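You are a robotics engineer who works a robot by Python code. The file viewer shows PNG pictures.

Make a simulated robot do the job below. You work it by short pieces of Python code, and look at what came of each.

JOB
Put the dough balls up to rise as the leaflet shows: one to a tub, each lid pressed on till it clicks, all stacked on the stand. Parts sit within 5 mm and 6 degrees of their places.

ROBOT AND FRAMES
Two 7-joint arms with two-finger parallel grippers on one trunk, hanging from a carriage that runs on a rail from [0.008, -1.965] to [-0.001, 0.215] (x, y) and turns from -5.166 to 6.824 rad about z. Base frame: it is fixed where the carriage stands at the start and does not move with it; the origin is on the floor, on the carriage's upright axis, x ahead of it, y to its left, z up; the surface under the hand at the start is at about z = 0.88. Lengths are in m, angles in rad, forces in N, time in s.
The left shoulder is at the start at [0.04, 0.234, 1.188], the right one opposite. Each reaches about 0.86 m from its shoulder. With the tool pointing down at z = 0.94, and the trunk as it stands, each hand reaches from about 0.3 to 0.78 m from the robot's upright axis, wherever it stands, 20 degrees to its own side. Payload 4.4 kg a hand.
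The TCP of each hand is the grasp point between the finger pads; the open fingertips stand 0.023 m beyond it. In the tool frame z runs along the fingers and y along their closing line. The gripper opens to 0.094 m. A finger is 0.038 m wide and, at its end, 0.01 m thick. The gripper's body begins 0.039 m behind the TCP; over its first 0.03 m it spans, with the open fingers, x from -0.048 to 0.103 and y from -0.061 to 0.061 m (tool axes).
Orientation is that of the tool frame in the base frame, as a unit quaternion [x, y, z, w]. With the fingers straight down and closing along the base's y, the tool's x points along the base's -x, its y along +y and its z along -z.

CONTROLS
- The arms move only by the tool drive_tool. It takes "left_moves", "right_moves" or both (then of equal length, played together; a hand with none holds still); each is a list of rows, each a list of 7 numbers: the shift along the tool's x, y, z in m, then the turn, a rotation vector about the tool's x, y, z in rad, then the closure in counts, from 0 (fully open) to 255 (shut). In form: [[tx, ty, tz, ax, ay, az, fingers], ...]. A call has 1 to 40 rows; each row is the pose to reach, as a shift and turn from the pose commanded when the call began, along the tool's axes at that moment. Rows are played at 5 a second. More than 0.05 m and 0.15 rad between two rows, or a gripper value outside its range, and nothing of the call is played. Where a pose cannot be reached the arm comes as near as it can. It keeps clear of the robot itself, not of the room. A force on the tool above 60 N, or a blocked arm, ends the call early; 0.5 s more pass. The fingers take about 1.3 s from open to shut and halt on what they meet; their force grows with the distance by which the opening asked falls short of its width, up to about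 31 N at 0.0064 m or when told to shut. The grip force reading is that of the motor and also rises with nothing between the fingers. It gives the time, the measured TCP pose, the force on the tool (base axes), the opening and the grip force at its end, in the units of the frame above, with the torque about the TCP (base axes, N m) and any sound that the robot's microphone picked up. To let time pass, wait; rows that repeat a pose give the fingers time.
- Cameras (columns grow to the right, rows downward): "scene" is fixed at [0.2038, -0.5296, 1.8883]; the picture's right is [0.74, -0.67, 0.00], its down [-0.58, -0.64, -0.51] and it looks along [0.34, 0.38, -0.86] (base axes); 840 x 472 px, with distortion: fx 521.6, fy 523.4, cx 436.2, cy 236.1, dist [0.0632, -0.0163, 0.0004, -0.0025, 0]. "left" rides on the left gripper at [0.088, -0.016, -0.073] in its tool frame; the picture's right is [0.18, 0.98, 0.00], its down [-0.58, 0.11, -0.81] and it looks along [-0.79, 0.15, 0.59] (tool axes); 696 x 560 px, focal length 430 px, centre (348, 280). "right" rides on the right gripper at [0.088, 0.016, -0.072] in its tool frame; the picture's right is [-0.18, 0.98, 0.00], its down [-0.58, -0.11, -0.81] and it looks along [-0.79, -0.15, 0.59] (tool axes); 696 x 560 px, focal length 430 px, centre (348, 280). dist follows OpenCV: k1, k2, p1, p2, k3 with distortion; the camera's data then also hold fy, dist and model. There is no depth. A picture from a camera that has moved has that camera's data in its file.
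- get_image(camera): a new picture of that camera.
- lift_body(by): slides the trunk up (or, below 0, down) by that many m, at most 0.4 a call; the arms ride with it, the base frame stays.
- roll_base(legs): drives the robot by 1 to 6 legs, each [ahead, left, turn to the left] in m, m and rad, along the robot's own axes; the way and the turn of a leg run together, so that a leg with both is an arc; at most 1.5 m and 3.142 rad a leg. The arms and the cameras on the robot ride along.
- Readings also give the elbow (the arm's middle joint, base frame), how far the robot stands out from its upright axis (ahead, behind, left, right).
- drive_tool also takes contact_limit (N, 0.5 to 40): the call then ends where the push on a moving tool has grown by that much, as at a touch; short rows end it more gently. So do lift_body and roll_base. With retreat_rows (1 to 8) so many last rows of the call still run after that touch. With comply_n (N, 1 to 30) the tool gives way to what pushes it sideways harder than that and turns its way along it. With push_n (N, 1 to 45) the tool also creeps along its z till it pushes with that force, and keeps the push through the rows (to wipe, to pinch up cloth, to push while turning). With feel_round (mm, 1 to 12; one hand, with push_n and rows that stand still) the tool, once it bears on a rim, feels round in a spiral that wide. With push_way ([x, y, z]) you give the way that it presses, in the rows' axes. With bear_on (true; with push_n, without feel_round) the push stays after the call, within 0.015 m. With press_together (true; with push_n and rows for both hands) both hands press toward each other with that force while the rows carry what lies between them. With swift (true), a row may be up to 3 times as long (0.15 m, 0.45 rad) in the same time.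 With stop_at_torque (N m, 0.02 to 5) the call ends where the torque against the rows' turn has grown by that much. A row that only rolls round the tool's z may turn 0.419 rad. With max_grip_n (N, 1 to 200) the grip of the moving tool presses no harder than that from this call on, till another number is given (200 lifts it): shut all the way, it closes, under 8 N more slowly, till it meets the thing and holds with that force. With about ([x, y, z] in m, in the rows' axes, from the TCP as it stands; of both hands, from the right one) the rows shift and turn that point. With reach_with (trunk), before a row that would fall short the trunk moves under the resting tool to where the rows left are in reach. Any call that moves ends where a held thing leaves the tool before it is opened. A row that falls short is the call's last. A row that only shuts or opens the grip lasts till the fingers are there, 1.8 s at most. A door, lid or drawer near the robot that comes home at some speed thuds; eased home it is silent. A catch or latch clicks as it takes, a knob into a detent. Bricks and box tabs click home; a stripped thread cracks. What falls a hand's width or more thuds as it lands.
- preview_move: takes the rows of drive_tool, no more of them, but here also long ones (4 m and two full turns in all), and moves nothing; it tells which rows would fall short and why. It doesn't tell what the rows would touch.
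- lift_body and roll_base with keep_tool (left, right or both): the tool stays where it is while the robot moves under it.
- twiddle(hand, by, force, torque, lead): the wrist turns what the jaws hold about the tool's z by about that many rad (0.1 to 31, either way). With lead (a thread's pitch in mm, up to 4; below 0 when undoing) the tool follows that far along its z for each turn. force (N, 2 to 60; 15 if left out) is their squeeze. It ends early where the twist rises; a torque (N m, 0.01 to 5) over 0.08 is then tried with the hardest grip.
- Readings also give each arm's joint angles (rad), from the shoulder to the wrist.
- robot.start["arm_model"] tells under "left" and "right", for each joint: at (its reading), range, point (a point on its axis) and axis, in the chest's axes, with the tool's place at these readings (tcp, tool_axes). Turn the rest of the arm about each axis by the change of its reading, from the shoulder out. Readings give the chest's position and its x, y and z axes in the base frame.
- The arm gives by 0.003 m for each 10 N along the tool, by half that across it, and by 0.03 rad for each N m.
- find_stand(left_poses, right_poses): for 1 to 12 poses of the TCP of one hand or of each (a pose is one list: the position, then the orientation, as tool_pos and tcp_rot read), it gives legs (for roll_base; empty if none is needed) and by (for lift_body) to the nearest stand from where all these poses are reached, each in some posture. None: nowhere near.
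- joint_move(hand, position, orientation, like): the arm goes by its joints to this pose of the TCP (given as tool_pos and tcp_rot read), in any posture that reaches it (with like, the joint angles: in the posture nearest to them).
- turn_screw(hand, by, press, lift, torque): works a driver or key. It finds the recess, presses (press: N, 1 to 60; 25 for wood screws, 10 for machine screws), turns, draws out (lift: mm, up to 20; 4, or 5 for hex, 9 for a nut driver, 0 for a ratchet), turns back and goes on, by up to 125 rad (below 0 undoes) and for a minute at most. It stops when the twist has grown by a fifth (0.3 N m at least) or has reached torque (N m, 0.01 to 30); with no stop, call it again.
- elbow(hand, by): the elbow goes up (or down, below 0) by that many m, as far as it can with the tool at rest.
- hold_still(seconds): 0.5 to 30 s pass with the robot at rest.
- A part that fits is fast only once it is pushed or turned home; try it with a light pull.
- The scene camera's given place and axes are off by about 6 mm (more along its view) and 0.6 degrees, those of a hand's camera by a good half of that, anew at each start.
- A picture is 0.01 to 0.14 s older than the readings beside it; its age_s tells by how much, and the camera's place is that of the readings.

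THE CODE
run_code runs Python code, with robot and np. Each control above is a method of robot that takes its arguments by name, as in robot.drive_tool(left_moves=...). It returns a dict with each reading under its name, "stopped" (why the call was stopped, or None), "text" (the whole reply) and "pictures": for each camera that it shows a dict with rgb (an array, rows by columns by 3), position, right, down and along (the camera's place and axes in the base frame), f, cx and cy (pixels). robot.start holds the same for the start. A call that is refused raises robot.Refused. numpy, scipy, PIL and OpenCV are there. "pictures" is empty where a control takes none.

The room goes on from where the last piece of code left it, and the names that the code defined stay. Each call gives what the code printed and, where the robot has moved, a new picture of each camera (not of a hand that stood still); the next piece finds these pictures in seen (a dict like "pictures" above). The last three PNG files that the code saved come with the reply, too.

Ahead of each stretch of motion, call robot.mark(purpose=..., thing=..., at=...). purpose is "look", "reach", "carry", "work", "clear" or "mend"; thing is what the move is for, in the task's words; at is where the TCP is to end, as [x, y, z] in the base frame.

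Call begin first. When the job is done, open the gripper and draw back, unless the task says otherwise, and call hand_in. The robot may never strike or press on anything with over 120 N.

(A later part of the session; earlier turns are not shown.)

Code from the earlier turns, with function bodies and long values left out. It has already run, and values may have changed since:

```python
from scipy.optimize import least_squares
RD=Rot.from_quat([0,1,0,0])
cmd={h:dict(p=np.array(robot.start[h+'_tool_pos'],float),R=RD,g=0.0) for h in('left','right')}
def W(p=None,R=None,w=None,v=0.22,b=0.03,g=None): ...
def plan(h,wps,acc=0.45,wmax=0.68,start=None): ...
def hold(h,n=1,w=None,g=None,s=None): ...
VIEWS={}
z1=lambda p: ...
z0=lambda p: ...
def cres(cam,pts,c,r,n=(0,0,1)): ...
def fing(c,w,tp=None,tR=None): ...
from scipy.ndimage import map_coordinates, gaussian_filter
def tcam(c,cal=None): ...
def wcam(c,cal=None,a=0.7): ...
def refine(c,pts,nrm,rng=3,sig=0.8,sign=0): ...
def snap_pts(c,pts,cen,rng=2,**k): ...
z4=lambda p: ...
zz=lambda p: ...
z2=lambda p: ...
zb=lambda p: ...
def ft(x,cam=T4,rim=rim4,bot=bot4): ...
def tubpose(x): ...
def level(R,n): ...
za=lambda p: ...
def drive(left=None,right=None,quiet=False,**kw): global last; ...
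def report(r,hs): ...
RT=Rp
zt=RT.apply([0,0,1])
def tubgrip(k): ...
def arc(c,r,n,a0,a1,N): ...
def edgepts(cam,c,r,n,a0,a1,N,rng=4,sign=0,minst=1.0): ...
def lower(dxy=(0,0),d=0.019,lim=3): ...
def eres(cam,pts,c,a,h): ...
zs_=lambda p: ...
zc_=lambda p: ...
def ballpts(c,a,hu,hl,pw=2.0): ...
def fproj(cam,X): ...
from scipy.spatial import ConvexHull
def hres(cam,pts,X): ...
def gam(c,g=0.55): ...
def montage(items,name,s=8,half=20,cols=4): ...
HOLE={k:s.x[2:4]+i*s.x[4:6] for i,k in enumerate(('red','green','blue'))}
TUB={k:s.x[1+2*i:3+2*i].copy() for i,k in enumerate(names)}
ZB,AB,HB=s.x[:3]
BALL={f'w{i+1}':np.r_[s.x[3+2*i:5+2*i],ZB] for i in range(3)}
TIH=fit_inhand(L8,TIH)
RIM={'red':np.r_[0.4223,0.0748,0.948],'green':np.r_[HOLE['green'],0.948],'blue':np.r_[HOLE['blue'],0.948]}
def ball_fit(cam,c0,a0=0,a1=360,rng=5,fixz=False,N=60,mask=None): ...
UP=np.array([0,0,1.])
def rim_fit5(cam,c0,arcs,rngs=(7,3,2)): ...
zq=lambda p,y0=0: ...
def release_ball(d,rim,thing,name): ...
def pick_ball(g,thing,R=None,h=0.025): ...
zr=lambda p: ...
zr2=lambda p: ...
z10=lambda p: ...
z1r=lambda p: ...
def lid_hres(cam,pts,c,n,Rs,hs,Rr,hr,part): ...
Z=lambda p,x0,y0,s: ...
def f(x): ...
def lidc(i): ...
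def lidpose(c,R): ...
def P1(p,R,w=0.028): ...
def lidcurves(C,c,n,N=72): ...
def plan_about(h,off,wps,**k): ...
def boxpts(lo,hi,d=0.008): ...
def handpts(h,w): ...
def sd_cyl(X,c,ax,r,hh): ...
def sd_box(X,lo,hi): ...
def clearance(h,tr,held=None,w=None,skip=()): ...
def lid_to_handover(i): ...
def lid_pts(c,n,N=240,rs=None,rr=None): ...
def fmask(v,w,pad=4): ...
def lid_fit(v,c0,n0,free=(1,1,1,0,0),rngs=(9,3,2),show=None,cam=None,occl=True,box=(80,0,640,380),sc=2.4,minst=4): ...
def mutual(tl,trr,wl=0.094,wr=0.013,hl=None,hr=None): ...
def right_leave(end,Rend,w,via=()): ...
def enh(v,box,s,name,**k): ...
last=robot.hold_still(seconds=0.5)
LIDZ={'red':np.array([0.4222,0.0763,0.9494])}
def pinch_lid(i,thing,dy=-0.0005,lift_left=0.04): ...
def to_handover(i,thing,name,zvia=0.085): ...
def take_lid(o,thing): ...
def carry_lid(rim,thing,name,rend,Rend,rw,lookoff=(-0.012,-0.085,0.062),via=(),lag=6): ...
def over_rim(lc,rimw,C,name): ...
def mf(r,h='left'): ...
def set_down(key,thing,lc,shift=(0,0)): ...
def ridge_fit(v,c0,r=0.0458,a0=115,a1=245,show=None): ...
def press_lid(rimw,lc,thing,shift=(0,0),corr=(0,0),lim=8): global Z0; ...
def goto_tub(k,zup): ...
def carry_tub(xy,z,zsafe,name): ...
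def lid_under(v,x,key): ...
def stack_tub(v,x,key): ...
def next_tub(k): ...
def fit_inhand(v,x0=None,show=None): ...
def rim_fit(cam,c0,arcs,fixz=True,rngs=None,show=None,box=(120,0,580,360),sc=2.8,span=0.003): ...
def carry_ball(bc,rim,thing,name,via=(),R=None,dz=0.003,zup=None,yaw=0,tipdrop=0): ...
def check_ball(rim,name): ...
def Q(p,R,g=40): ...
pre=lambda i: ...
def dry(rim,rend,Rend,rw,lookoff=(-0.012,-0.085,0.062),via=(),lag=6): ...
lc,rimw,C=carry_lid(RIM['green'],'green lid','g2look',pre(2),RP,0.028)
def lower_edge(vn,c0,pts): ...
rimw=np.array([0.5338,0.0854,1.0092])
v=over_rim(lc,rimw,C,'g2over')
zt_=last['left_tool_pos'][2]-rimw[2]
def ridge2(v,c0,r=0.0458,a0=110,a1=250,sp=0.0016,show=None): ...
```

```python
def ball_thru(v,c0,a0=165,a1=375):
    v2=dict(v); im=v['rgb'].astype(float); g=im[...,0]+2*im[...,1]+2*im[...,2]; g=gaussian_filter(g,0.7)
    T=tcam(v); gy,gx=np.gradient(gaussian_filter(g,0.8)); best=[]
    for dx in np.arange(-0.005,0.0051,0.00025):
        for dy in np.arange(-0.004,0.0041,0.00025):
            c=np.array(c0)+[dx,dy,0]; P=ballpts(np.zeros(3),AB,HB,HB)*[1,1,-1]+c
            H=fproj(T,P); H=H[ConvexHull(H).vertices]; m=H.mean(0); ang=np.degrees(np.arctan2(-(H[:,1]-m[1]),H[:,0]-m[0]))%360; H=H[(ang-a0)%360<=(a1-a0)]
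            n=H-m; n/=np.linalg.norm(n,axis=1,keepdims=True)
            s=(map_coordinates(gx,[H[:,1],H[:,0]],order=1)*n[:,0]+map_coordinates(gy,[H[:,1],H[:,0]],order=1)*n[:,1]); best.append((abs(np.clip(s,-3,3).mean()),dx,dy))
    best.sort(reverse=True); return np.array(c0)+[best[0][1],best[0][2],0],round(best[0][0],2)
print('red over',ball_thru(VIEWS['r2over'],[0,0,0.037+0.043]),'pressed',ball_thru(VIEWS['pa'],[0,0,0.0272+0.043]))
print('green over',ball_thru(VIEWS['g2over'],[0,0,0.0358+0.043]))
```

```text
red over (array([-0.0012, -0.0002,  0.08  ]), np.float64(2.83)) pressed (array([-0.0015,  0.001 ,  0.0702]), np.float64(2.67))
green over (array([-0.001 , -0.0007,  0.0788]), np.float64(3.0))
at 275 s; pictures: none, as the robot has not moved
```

```python
ok=press_lid(rimw,lc,'green lid',corr=(-0.0001,-0.0009)); print(ok)
```

```text
t=277.8 left p=[0.5341 0.0846 1.0365] err_mm=[-0.5 -0.  -0. ] rot_err=[ 0.12 -0.11 -0.19] F=[-0.1, -0.5, 2.2] T=[-0.06, -0.04, -0.01] w=0.0894 gf=18.1 q=[1.569, 0.468, -1.504, 1.67, 1.574, -1.639, 1.286]
   >> heard: snap / stopped in row 10 (left hand): the force on the tool changed by as much as was asked; the commanded pose now lies on the row's line, as far along as the tool got
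z over home mm 0.1 snap True
t=278.6 left p=[0.5354 0.0846 1.0355] err_mm=[ 0.8 -0.   5.8] rot_err=[-0.11 -0.   -0.19] F=[-1.2, 0.5, 15.6] T=[-0.02, 0.04, 0.0] w=0.0894 gf=18.2 q=[1.566, 0.468, -1.503, 1.672, 1.573, -1.637, 1.286]
['left_mean force: [-2.1, 0.32, 14.53]']
pressed (array([ 0.0008,  0.0001,  0.026 , -0.0057,  0.0011]), 0.02, 70)
t=279.8 left p=[0.5349 0.084  1.0403] err_mm=[ 0.3 -0.6 -0.4] rot_err=[ 0.23  0.01 -0.19] F=[-0.5, 0.3, -0.1] T=[-0.01, -0.02, -0.01] w=0.0894 gf=18.5 q=[1.573, 0.466, -1.499, 1.669, 1.578, -1.646, 1.286]
lifted (array([ 0.0008,  0.0001,  0.026 , -0.0015,  0.0008]), 0.04, 70)
True
at 280 s; pictures: scene, left, b.png
```

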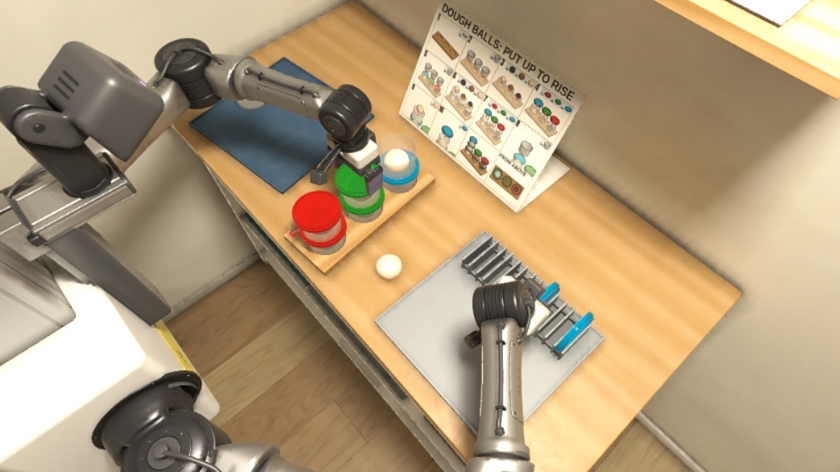

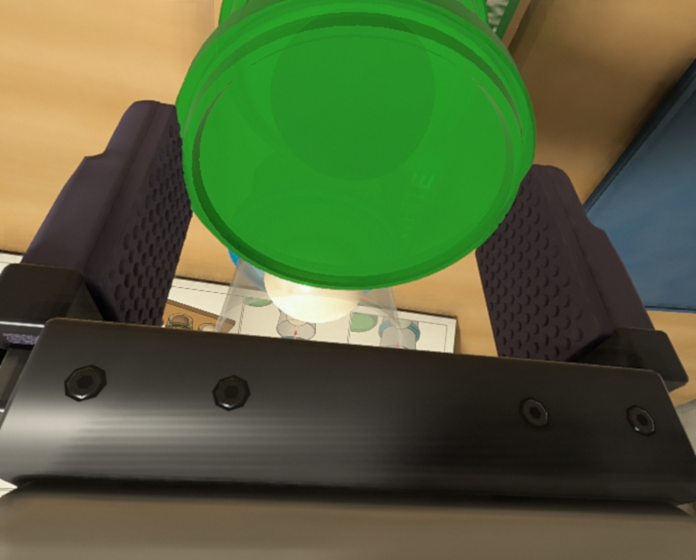

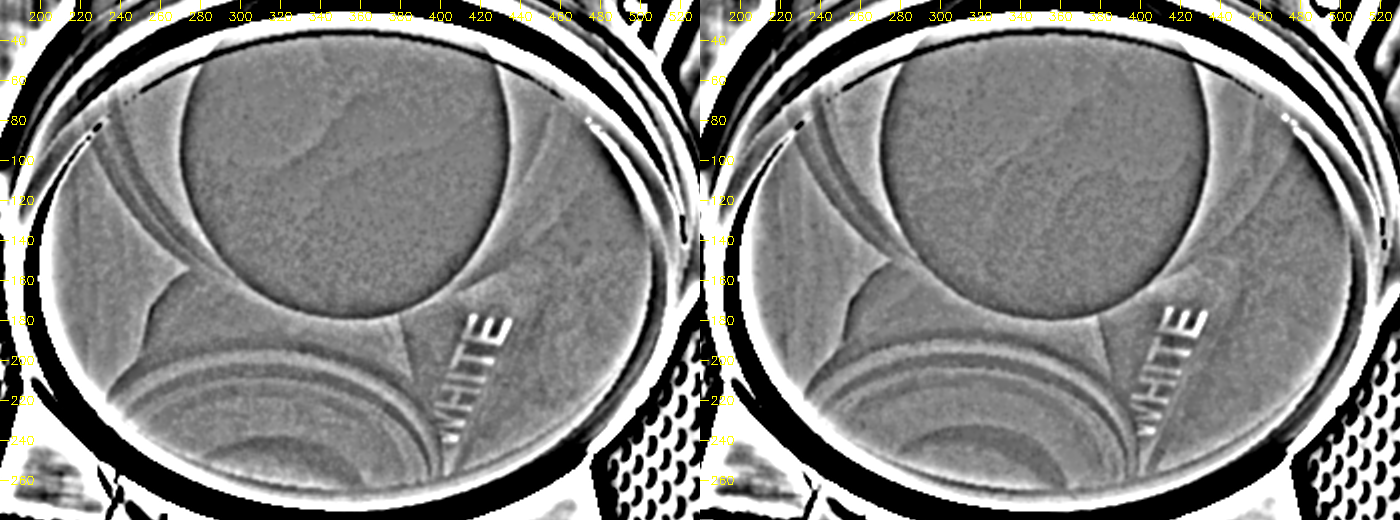

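```python
set_down('green','green lid',lc,shift=(0,0))
assert np.hypot(*(LIDZ['green'][:2]-HOLE['green']))<0.003 and abs(LIDZ['green'][2]-1.0103)<0.0015
pinch_lid(2,'blue lid',dy=-0.001,lift_left=0.04)
o=to_handover(2,'blue lid','h2')
```

```text
t=281.4 left p=[0.535  0.084  1.0355] err_mm=[ 0.4 -0.6 -0.7] rot_err=[ 0.11  0.   -0.19] F=[-0.8, 0.0, 1.9] T=[0.0, 0.0, -0.01] w=0.0936 gf=0.2 q=[1.566, 0.468, -1.501, 1.669, 1.573, -1.641, 1.286]
lid rests at [0.5338 0.0844 1.01  ] off place mm [ 0.4 -0.7] tilt [-0.1  0.1]
t=283.9 right p=[ 0.6116 -0.3514  0.9799] err_mm=[-1.   1.4  1.1] rot_err=[ 0.04  0.09 -0.25] F=[0.3, 0.5, -0.3] T=[0.02, -0.01, -0.02] w=0.0132 gf=20.1 q=[1.471, 1.038, -1.613, 1.752, 1.042, -1.014, 0.869]
{}
3 [0.318, 0.317, 0.316, 0.316, 0.31, 0.291, 0.261, 0.232, 0.205, 0.18, 0.159, 0.142, 0.128, 0.114, 0.101, 0.085, 0.055, 0.038, 0.037, 0.033, 0.027, 0.014, 0.006] {}
t=289.0 left p=[ 0.5605 -0.0738  1.0936] err_mm=[ 1.3 -0.3 -2.4] rot_err=[ 0.11  0.   -0.19] F=[0.0, -0.2, -0.3] T=[0.02, 0.0, 0.02] w=0.0942 gf=0.1 q=[1.662, 0.031, -1.475, 1.225, 1.623, -1.696, 1.285]
t=289.0 right p=[ 0.5083 -0.0783  1.0596] err_mm=[-0.9  1.1  0.9] rot_err=[-0.01  0.07 -0.13] F=[-0.8, -0.4, 0.5] T=[-0.01, 0.0, 0.02] w=0.0131 gf=20.2 q=[1.712, 0.464, -2.14, 2.253, -0.185, -1.719, 0.473]
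(array([-0.0002, -0.0006,  0.0335,  0.    ,  0.    ]), 0.29, 88) (array([-0.0001, -0.0005,  0.0338,  0.0127,  0.0033]), 0.21, 87)
at 289 s; pictures: scene, right, left, a.png
```

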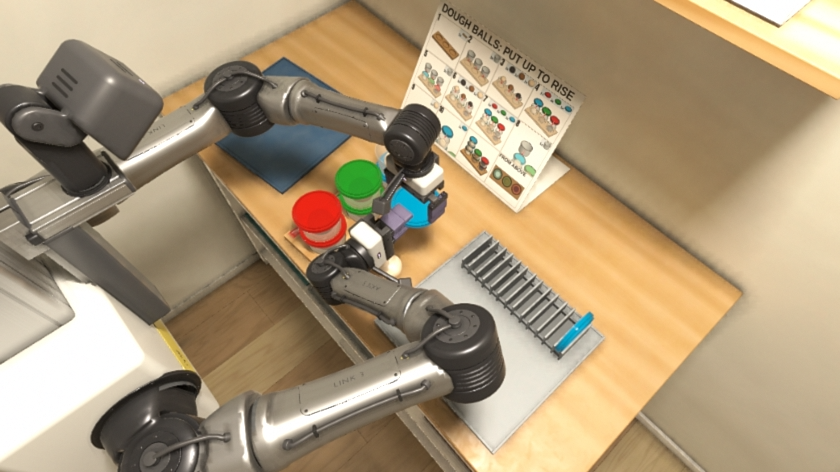

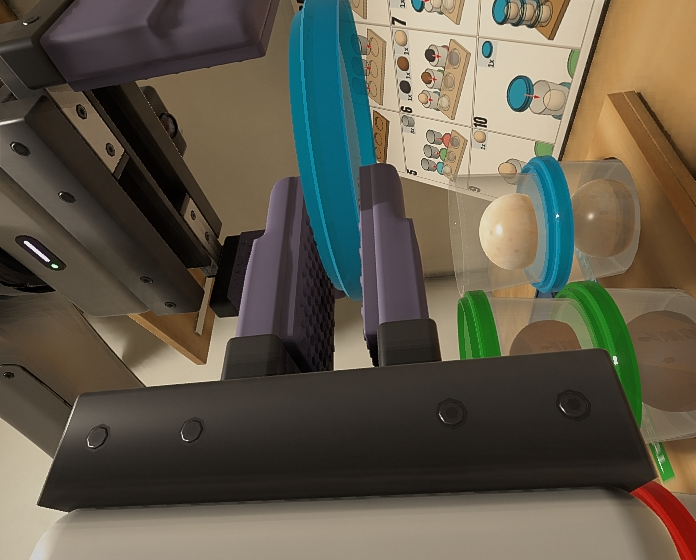

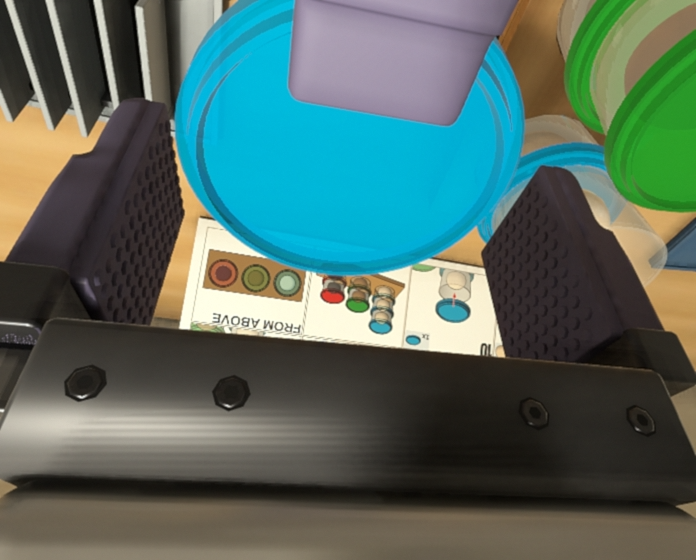

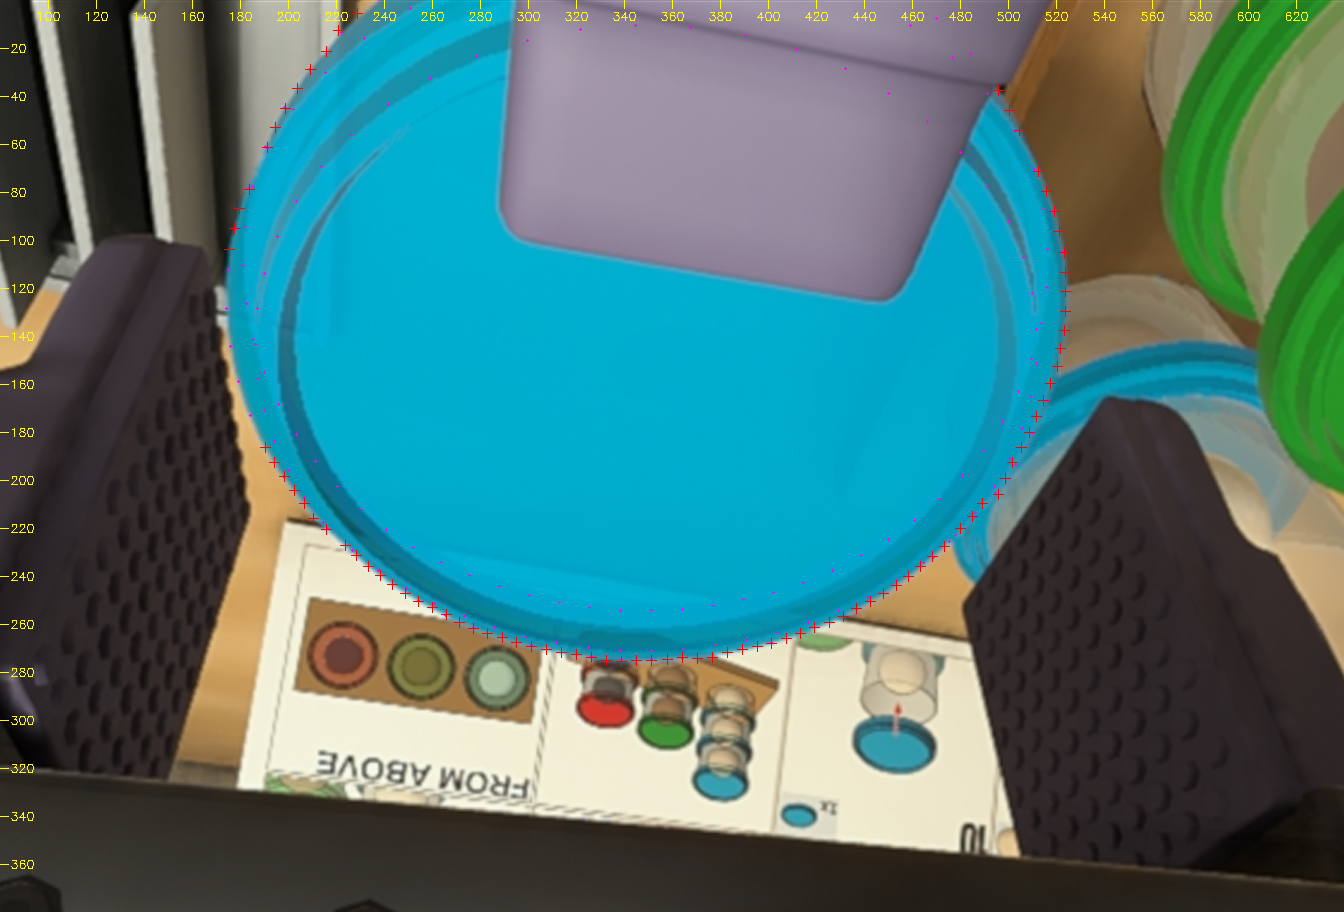

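```python
o[0][2]+=0.001
take_lid(o,'blue lid')
RW=np.array([0.465,-0.165,1.0])
dry(RIM['blue'],RW,RD,0.074)
```

```text
t=290.1 left p=[ 0.5593 -0.0755  1.0857] err_mm=[-0.1 -1.4 -1.2] rot_err=[ 0.11  0.12 -0.07] F=[0.3, -0.2, 1.8] T=[0.0, -0.02, 0.0] w=0.0942 gf=0.1 q=[1.649, 0.031, -1.48, 1.23, 1.613, -1.686, 1.29]
(array([-0.0007,  0.0005,  0.0258,  0.    ,  0.    ]), 0.28, 70)
t=291.1 left p=[ 0.5593 -0.0751  1.0856] err_mm=[-0.1 -1.  -1.3] rot_err=[ 0.22  0.12 -0.07] F=[-0.3, 0.9, 1.6] T=[0.01, 0.03, 0.01] w=0.0895 gf=17.8 q=[1.649, 0.031, -1.482, 1.23, 1.613, -1.688, 1.29]
12 22 {} {'blue': (0.029, 11)} [0.007, 0.011, 0.019, 0.028, 0.031, 0.028, 0.024, 0.029, 0.053, 0.079, 0.101, 0.106, 0.103, 0.099, 0.092, 0.083, 0.074, 0.069, 0.068, 0.073, 0.08, 0.082]
every row is in reach
at 291 s; pictures: scene, left
```

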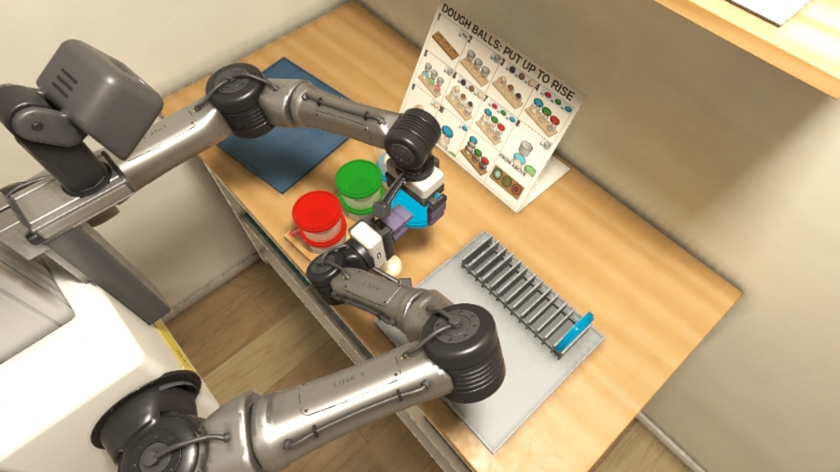

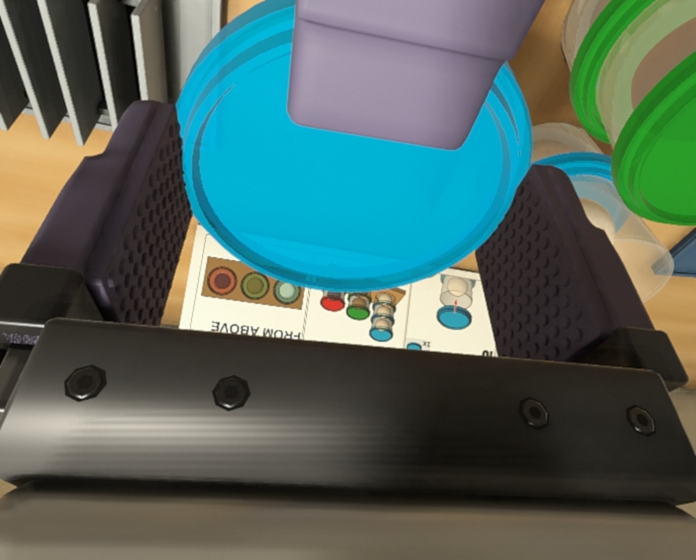

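```python
lc,rimw,C=carry_lid(RIM['blue'],'blue lid','b2look',RW,RD,0.074)
print(lc,rimw,lower_edge('b2look',np.array([0.6448,0.0944,0.949]),(590,50)))
```

```text
{} {'blue': (0.029, 11)} [0.007, 0.011, 0.019, 0.028, 0.031, 0.028, 0.024, 0.029, 0.053, 0.079, 0.101, 0.106, 0.103, 0.099, 0.092, 0.083, 0.074, 0.069, 0.068, 0.073, 0.08, 0.082]
t=296.9 left p=[0.6336 0.0101 1.0693] err_mm=[ 0.9 -0.  -1.9] rot_err=[ 0.23  0.01 -0.07] F=[0.4, -0.2, 0.9] T=[0.0, -0.02, -0.02] w=0.0895 gf=18.8 q=[1.637, 0.127, -1.506, 1.058, 1.59, -1.669, 1.018]
t=296.9 right p=[ 0.4645 -0.1636  1.0011] err_mm=[-0.5  1.4  1.1] rot_err=[ 0.11  0.11 -0.34] F=[0.3, -0.1, 0.1] T=[-0.03, 0.03, -0.02] w=0.0771 gf=0.1 q=[1.471, 0.74, -1.478, 2.007, 1.518, -1.625, 1.265]
lid in hand (array([-0.0007, -0.0001,  0.0259, -0.0079,  0.0009]), 0.16, 73)
rim (array([0.6443, 0.0951, 1.0092]), 0.05, 40) (array([0.6446, 0.0958, 1.0085]), 0.09, 40)
[-0.0007 -0.0001  0.0259] [0.6443 0.0951 1.0092] (array([0.6448, 0.0946]), np.float64(0.11242375057440768), 31)
at 297 s; pictures: scene, right, left, a.png
```

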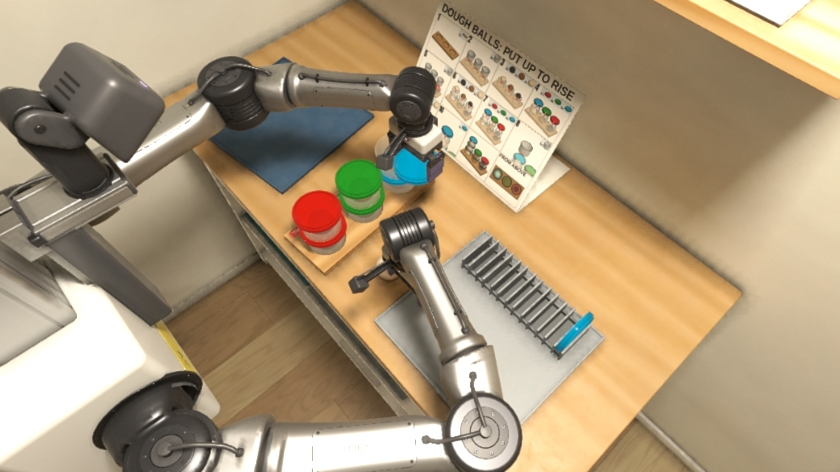

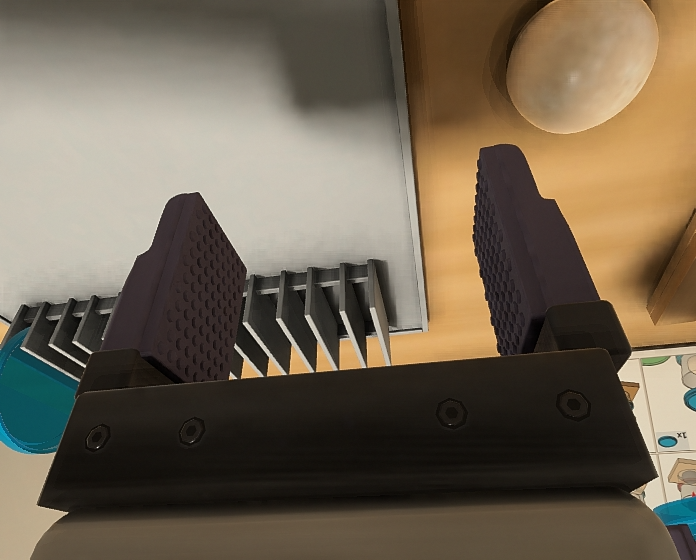

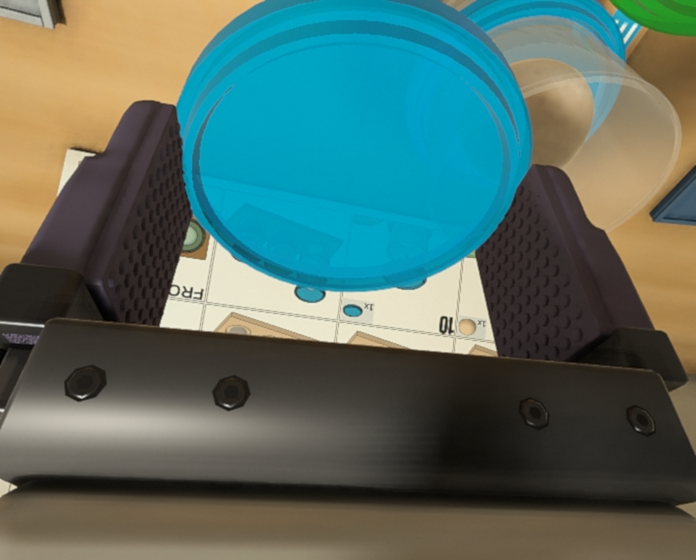

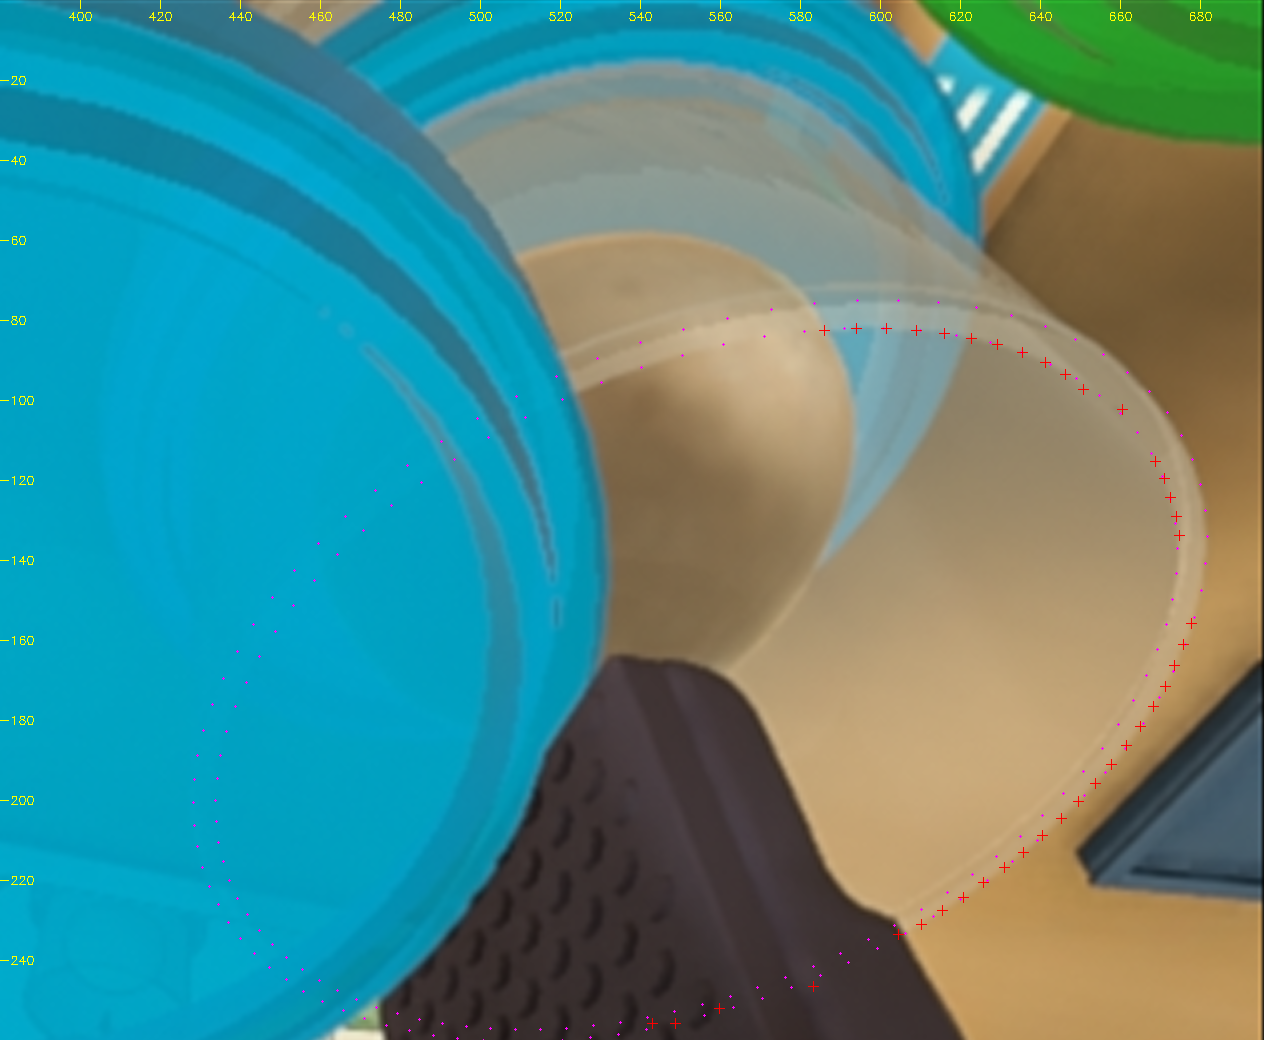

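```python
rimw=np.array([0.6441,0.0943,1.0090])
v=over_rim(lc,rimw,C,'b2over')
zt_=0.5*(last['left_tool_pos'][2]+cmd['left']['p'][2])-rimw[2]
print(ridge2(v,np.r_[lc[:2],zt_],a0=112,a1=225,show='b.png'),ridge2(v,np.r_[lc[:2],zt_],a0=135,a1=248),lc,ball_thru(v,[0,0,zt_+0.043]))
```

```text
t=298.7 left p=[0.6432 0.0951 1.0438] err_mm=[-0.1  0.8 -1.8] rot_err=[ 0.23  0.01 -0.19] F=[0.3, -0.9, 0.4] T=[-0.01, -0.01, -0.01] w=0.0895 gf=18.0 q=[1.581, 0.305, -1.506, 1.161, 1.55, -1.639, 0.939]
lid world [0.6439 0.0946 1.0191]
(array([-0.0023, -0.0002,  0.0357]), np.float64(0.85)) (array([-0.0023, -0.0021,  0.0357]), np.float64(1.32)) [-0.0007 -0.0001  0.0259] (array([-0.0007,  0.0018,  0.0787]), np.float64(2.99))
at 299 s; pictures: scene, right, left, c.png, b.png
```

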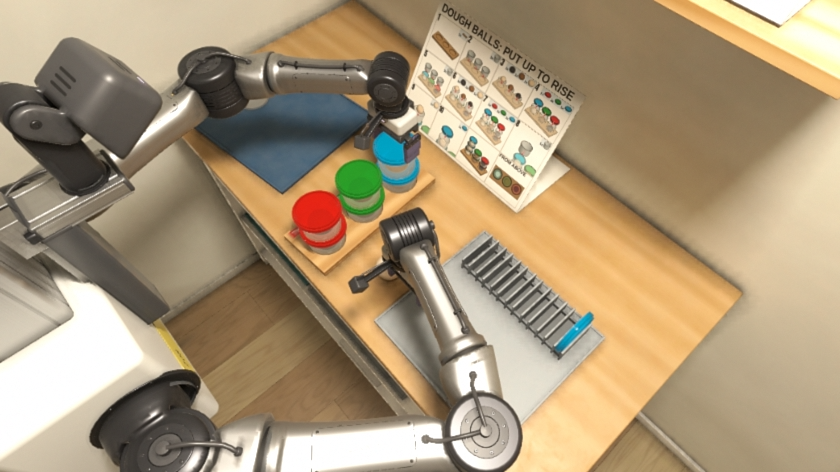

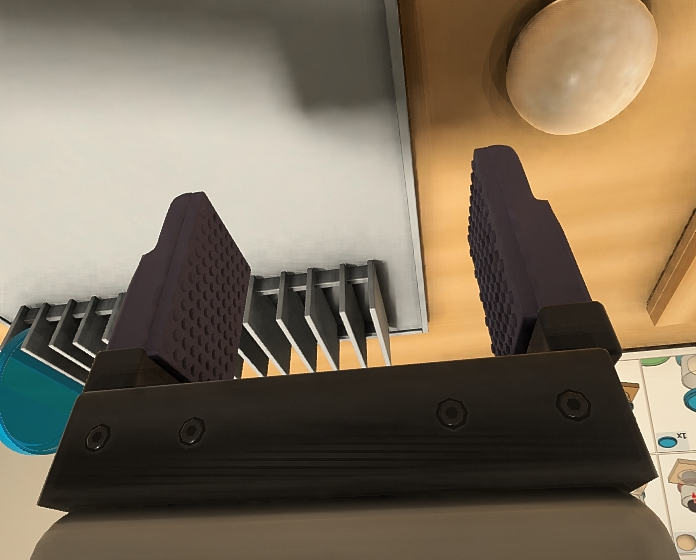

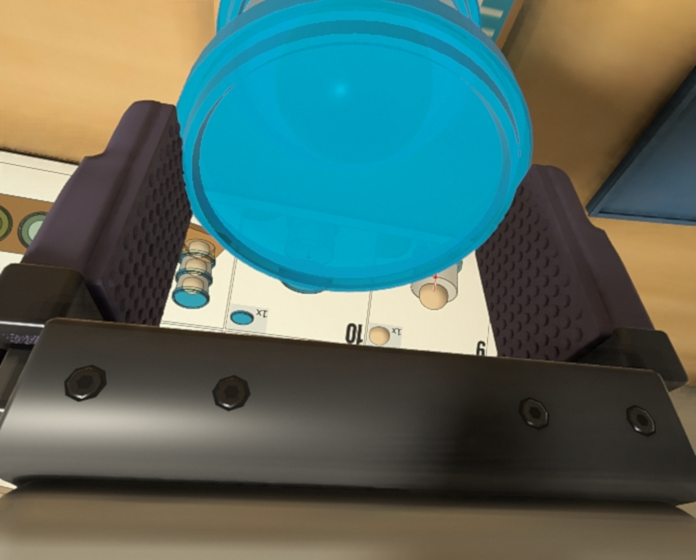

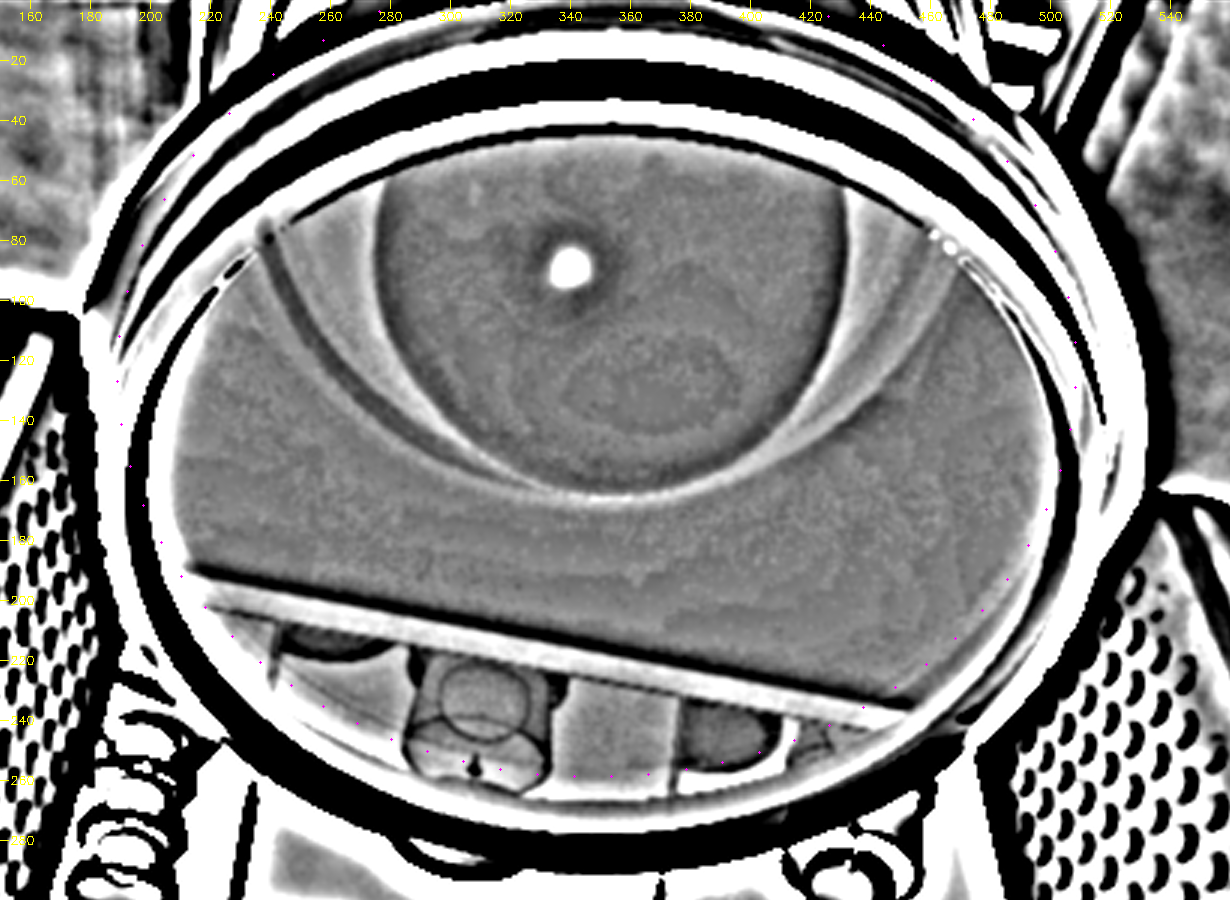

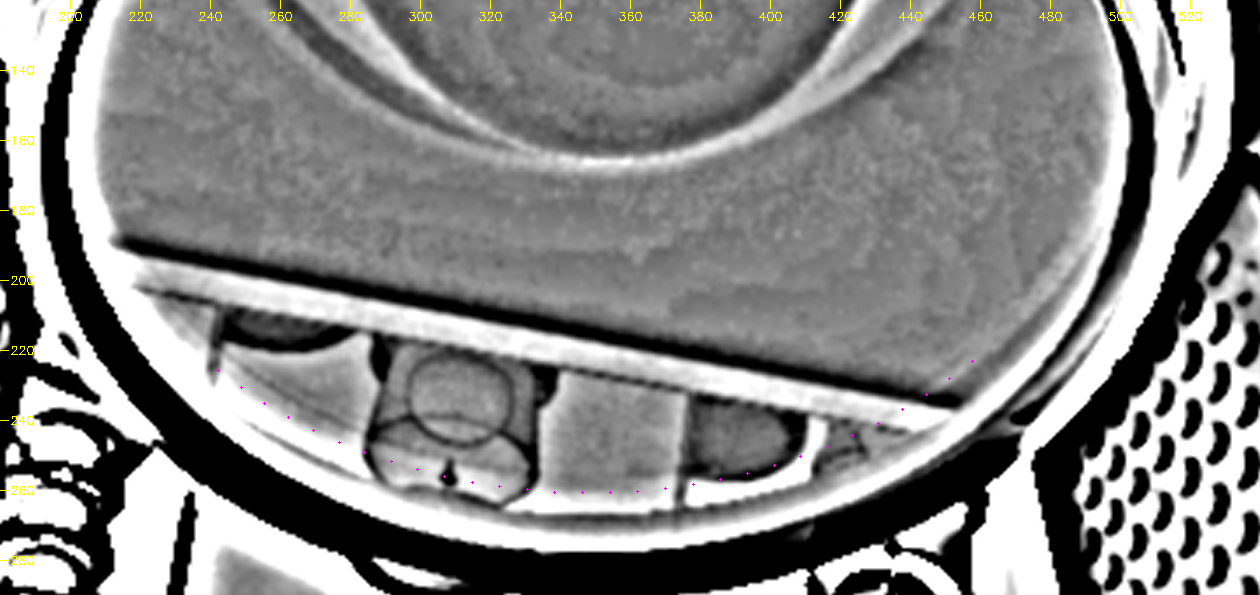

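```python
def lid_thru(v,c0):
    im=v['rgb'].astype(float); g=im[...,0]+2*im[...,1]+2*im[...,2]; T=tcam(v); gy,gx=np.gradient(gaussian_filter(g,1.0)); best=[]; n0=v['tR'].inv().apply([0,0,1])
    for dx in np.arange(-0.003,0.0031,0.0002):
        for dy in np.arange(-0.003,0.0031,0.0002):
            H=fproj(T,lid_pts(np.array(c0)+[dx,dy,0],n0,240)); H=H[ConvexHull(H).vertices]; t=np.roll(H,-1,0)-np.roll(H,1,0); t/=np.linalg.norm(t,axis=1,keepdims=True); n=np.c_[t[:,1],-t[:,0]]
            ok=(H[:,1]>100)&(H[:,1]<142); H,n=H[ok],n[ok]
            s=(map_coordinates(gx,[H[:,1],H[:,0]],order=1)*n[:,0]+map_coordinates(gy,[H[:,1],H[:,0]],order=1)*n[:,1]); best.append((abs(np.clip(s,-4,4).mean()),dx,dy))
    best.sort(reverse=True); return np.round((np.array(c0)+[best[0][1],best[0][2],0])*1e3,1),round(best[0][0],2)
for n_,z_,txt in (('r2over',0.037,'rim was (0.4,-1.1)'),('g2over',0.0358,'rim was (1.1,-1.5)'),('b2over',0.0357,'?')):
    print(n_,lid_thru(VIEWS[n_],[0,0,z_+0.060]),txt)
for n_,c_ in (('r2look',[0.4232,0.077,0.966]),('g2look',[0.5364,0.0875,0.966]),('b2look',[0.645,0.097,0.966])):
    C_=wcam(VIEWS[n_]); print(n_,ball_fit(C_,c_,-45,110,rng=5,fixz=True)[:2])
```

```text
r2over (array([-0.6, -0.2, 97. ]), np.float64(1.18)) rim was (0.4,-1.1)
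g2over (array([-0.6,  0.4, 95.8]), np.float64(1.88)) rim was (1.1,-1.5)
b2over (array([-0.8,  0. , 95.7]), np.float64(2.32)) ?
r2look (array([0.4227, 0.0766, 0.966 ]), np.float64(1.022077922096642))
g2look (array([0.5354, 0.0879, 0.966 ]), np.float64(0.23310763558222114))
b2look (array([0.644 , 0.0968, 0.966 ]), np.float64(0.5508183543072528))
at 299 s; pictures: none, as the robot has not moved
```

```python
ok=press_lid(rimw,lc,'blue lid',corr=(-0.0004,0)); print(ok)
```

```text
t=301.2 left p=[0.6426 0.0935 1.0364] err_mm=[-0.3 -0.8  0. ] rot_err=[ 0.12 -0.11 -0.19] F=[0.5, -0.6, 1.2] T=[-0.01, -0.01, 0.02] w=0.0895 gf=18.2 q=[1.567, 0.311, -1.506, 1.169, 1.539, -1.628, 0.944]
   >> heard: snap / stopped in row 10 (left hand): the force on the tool changed by as much as was asked; the commanded pose now lies on the row's line, as far along as the tool got
z over home mm 0.2 snap True
t=302.1 left p=[0.6435 0.093  1.0359] err_mm=[ 0.6 -1.3  6.3] rot_err=[ 0.11  0.   -0.19] F=[-1.8, 0.5, 13.3] T=[0.0, 0.08, 0.0] w=0.0895 gf=18.1 q=[1.566, 0.307, -1.504, 1.164, 1.538, -1.628, 0.941]
['left_mean force: [-2.41, 0.93, 13.92]']
pressed (array([-0.0006,  0.0001,  0.0258, -0.0113,  0.0017]), 0.17, 73)
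t=303.4 left p=[0.642  0.0944 1.04  ] err_mm=[-0.9  0.1 -0.6] rot_err=[ 0.23  0.01 -0.07] F=[0.0, 0.2, 0.0] T=[0.01, 0.02, -0.02] w=0.0895 gf=18.3 q=[1.571, 0.307, -1.499, 1.166, 1.539, -1.639, 0.942]
lifted (array([-0.0006, -0.0001,  0.0259, -0.0034,  0.0029]), 0.19, 71)
True
at 303 s; pictures: scene, left, b.png
```

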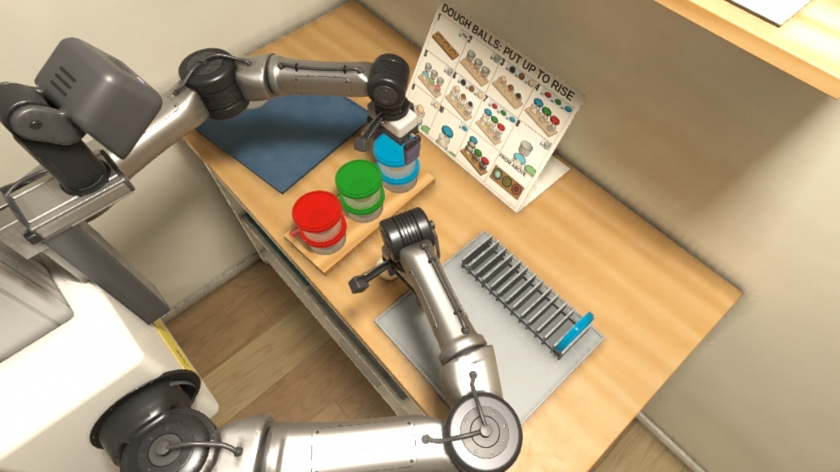

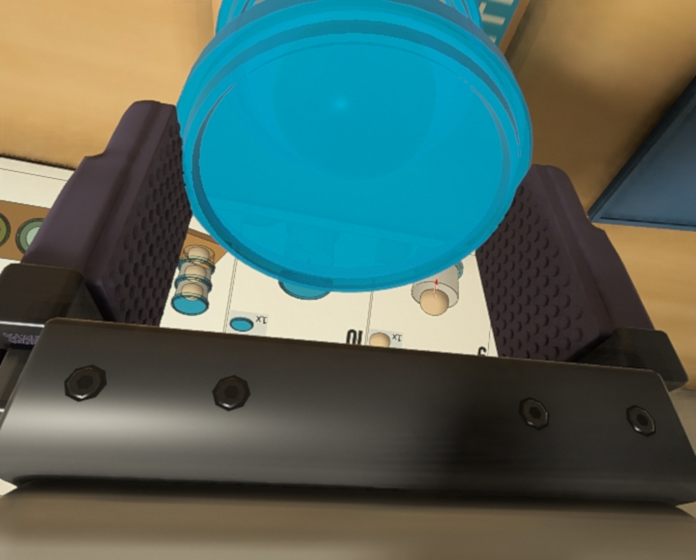

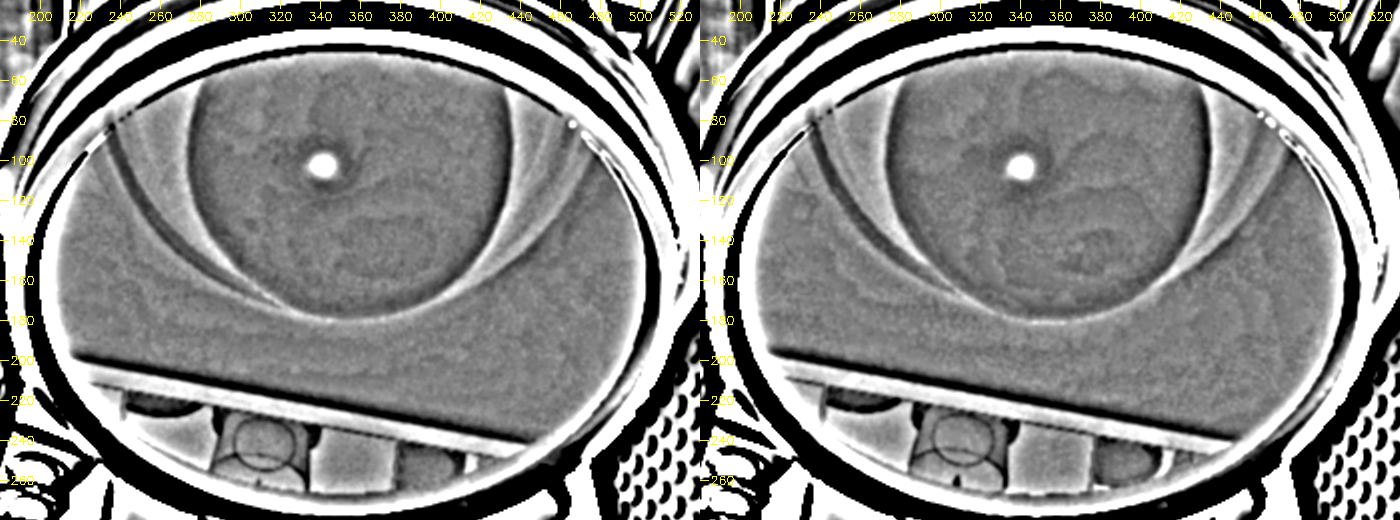

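```python
set_down('blue','blue lid',lc,shift=(0.0006,0))
assert np.hypot(*(LIDZ['blue'][:2]-HOLE['blue']))<0.003 and abs(LIDZ['blue'][2]-1.0103)<0.0015
p=cmd['left']['p'].copy(); g=tubgrip('E'); print(g,zt,TUB['E'])
tl=plan('left',[W(np.r_[p[:2],1.075],v=0.12,b=0.02),W(g-zt*0.07,RT,w=0.028,b=0.02),W(g,v=0.07)]); print(clearance('left',tl[2:]))
gw=np.r_[BALL['w1'][:2],0.909]
trr=hold('right',3)+plan('right',[W(gw+[0,-0.01,0.075],v=0.12,b=0.03),W(gw+[0,0,0.05],v=0.1)]); print(clearance('right',trr),min(mutual(tl,trr,wr=0.074)),len(tl),len(trr))
print([ (np.round(q['p'],3),round(q['g'])) for q in tl])
```

```text
t=304.7 left p=[0.6451 0.0931 1.0353] err_mm=[ 1.6 -1.2 -0.8] rot_err=[ 0.11  0.   -0.19] F=[-0.1, 0.9, 2.6] T=[-0.03, 0.0, -0.02] w=0.0938 gf=0.0 q=[1.564, 0.305, -1.499, 1.161, 1.536, -1.634, 0.939]
lid rests at [0.6447 0.0938 1.0099] off place mm [ 0.5 -0.6] tilt [-0.2  0.1]
[0.5355 0.517  0.9426] [ 0.0025  0.1085 -0.9941] [0.536  0.5591]
{'blue': (0.023, 2)}
{'w1': (0.029, 9)} 0.16 18 10
[(array([0.643, 0.094, 1.045]), 0), (array([0.643, 0.097, 1.067]), 0), (array([0.636, 0.124, 1.07 ]), 13), (array([0.625, 0.166, 1.064]), 31), (array([0.614, 0.207, 1.058]), 49), (array([0.603, 0.249, 1.052]), 67), (array([0.592, 0.291, 1.045]), 85), (array([0.581, 0.332, 1.039]), 103), (array([0.571, 0.374, 1.033]), 121), (array([0.56 , 0.416, 1.026]), 139), (array([0.549, 0.458, 1.02 ]), 157), (array([0.54 , 0.492, 1.015]), 172), (array([0.536, 0.507, 1.005]), 179), (array([0.535, 0.512, 0.992]), 179), (array([0.535, 0.513, 0.979]), 179), (array([0.535, 0.515, 0.965]), 179), (array([0.536, 0.516, 0.951]), 179), (array([0.536, 0.517, 0.943]), 179)]
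at 305 s; pictures: scene, left
```

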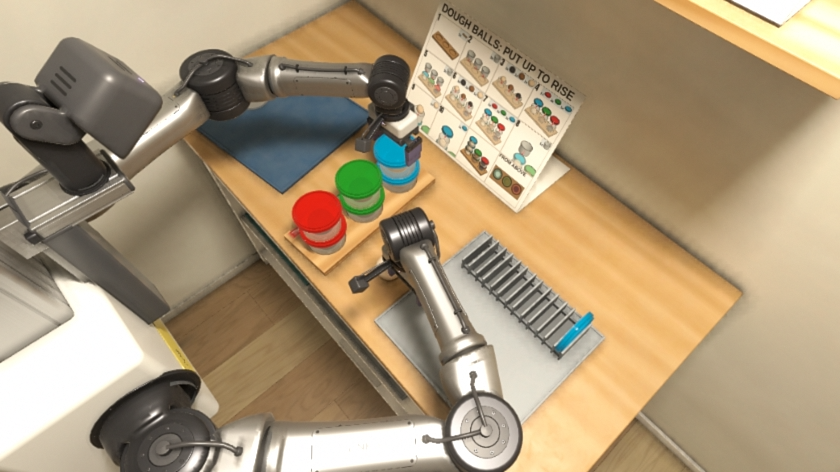

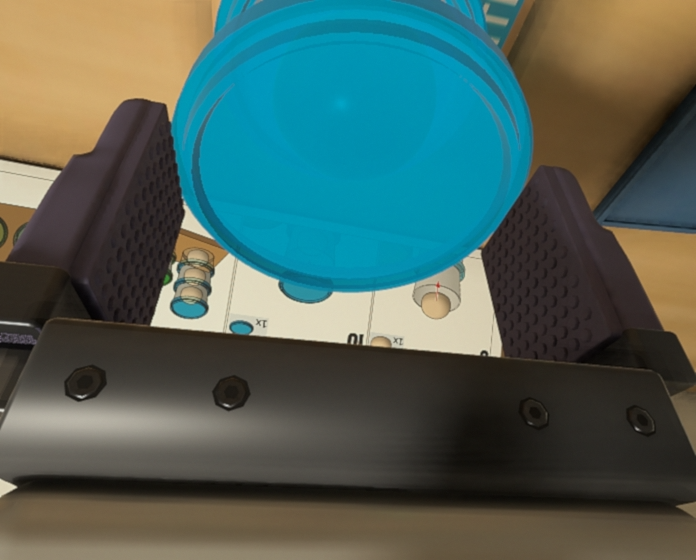

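```python
x=goto_tub('E',1.075); print(x,TIH)
```

```text
{'blue': (0.023, 2)}
t=308.8 left p=[0.5378 0.5168 0.9431] err_mm=[ 2.3 -0.2  0.5] rot_err=[-0.15  0.26  0.01] F=[0.8, 0.3, -0.3] T=[0.01, -0.04, -0.02] w=0.0281 gf=0.1 q=[1.421, 1.148, -1.573, 1.442, 1.424, -1.459, 0.309]
tub before grip
in hand [0.0006 0.0417 0.0023] [-0.0021  5.9269] bottom [0.0006 0.0358 0.059 ] med res 0.23 87
[ 0.0006  0.0417  0.0023 -0.      0.1038] [-0.0004  0.042   0.0026 -0.0011  0.1071]
at 309 s; pictures: scene, left
```

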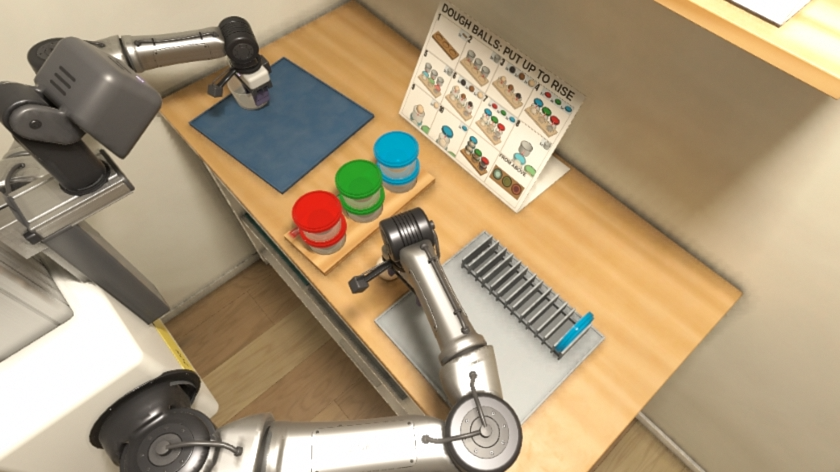

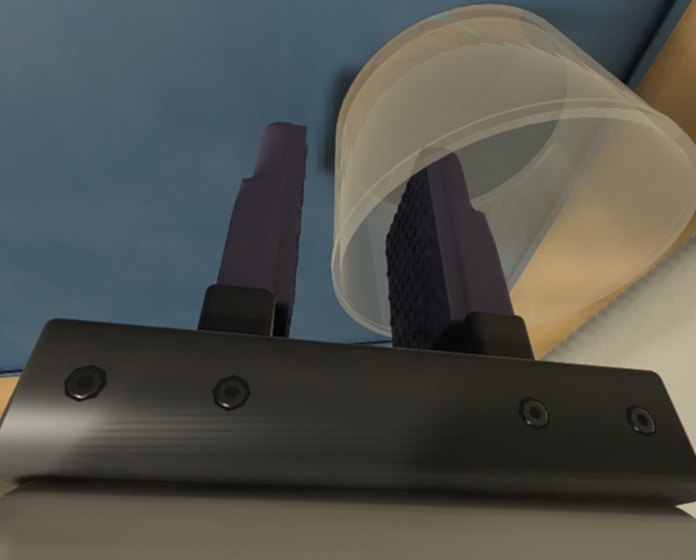

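```python
v,x=carry_tub(LIDZ['blue'][:2]+[-0.0002,0.0006],1.023,1.0,'tE')
d=lid_under(v,x,'blue')
```

```text
t=310.3 left p=[0.5379 0.5167 0.943 ] err_mm=[ 2.4 -0.3  0.4] rot_err=[-0.15  0.15 -0.11] F=[0.1, -0.2, 1.0] T=[0.01, -0.02, 0.03] w=0.0072 gf=21.0 q=[1.419, 1.148, -1.571, 1.442, 1.424, -1.457, 0.309]
in hand [-0.0003  0.042   0.0022] [-0.1086  5.8307] bottom [-0.0002  0.0362  0.0589] med res 0.23 88
{'blue': (0.006, 16), 'table': (0.016, 0), 'green': (0.023, 16)}
t=314.3 left p=[0.6455 0.0511 1.0755] err_mm=[ 1.2 -1.3 -2.4] rot_err=[0.24 0.22 0.01] F=[-0.2, -0.5, -0.6] T=[0.04, -0.01, -0.01] w=0.0072 gf=20.9 q=[1.625, 0.161, -1.489, 1.037, 1.503, -1.758, 0.867]
in hand [0.     0.0421 0.0019] [-0.0306  6.171 ] bottom [0.0001 0.0359 0.0586] med res 0.25 90
tub bottom [0.6447 0.0937 1.0222] axis [0.0025 0.0017 1.    ]
lid (array([0.6442, 0.0933, 1.0102, 0.    , 0.    ]), 0.23, 56) lid - tub bottom mm [ -0.5  -0.4 -12. ]
at 314 s; pictures: scene, left, a.png
```

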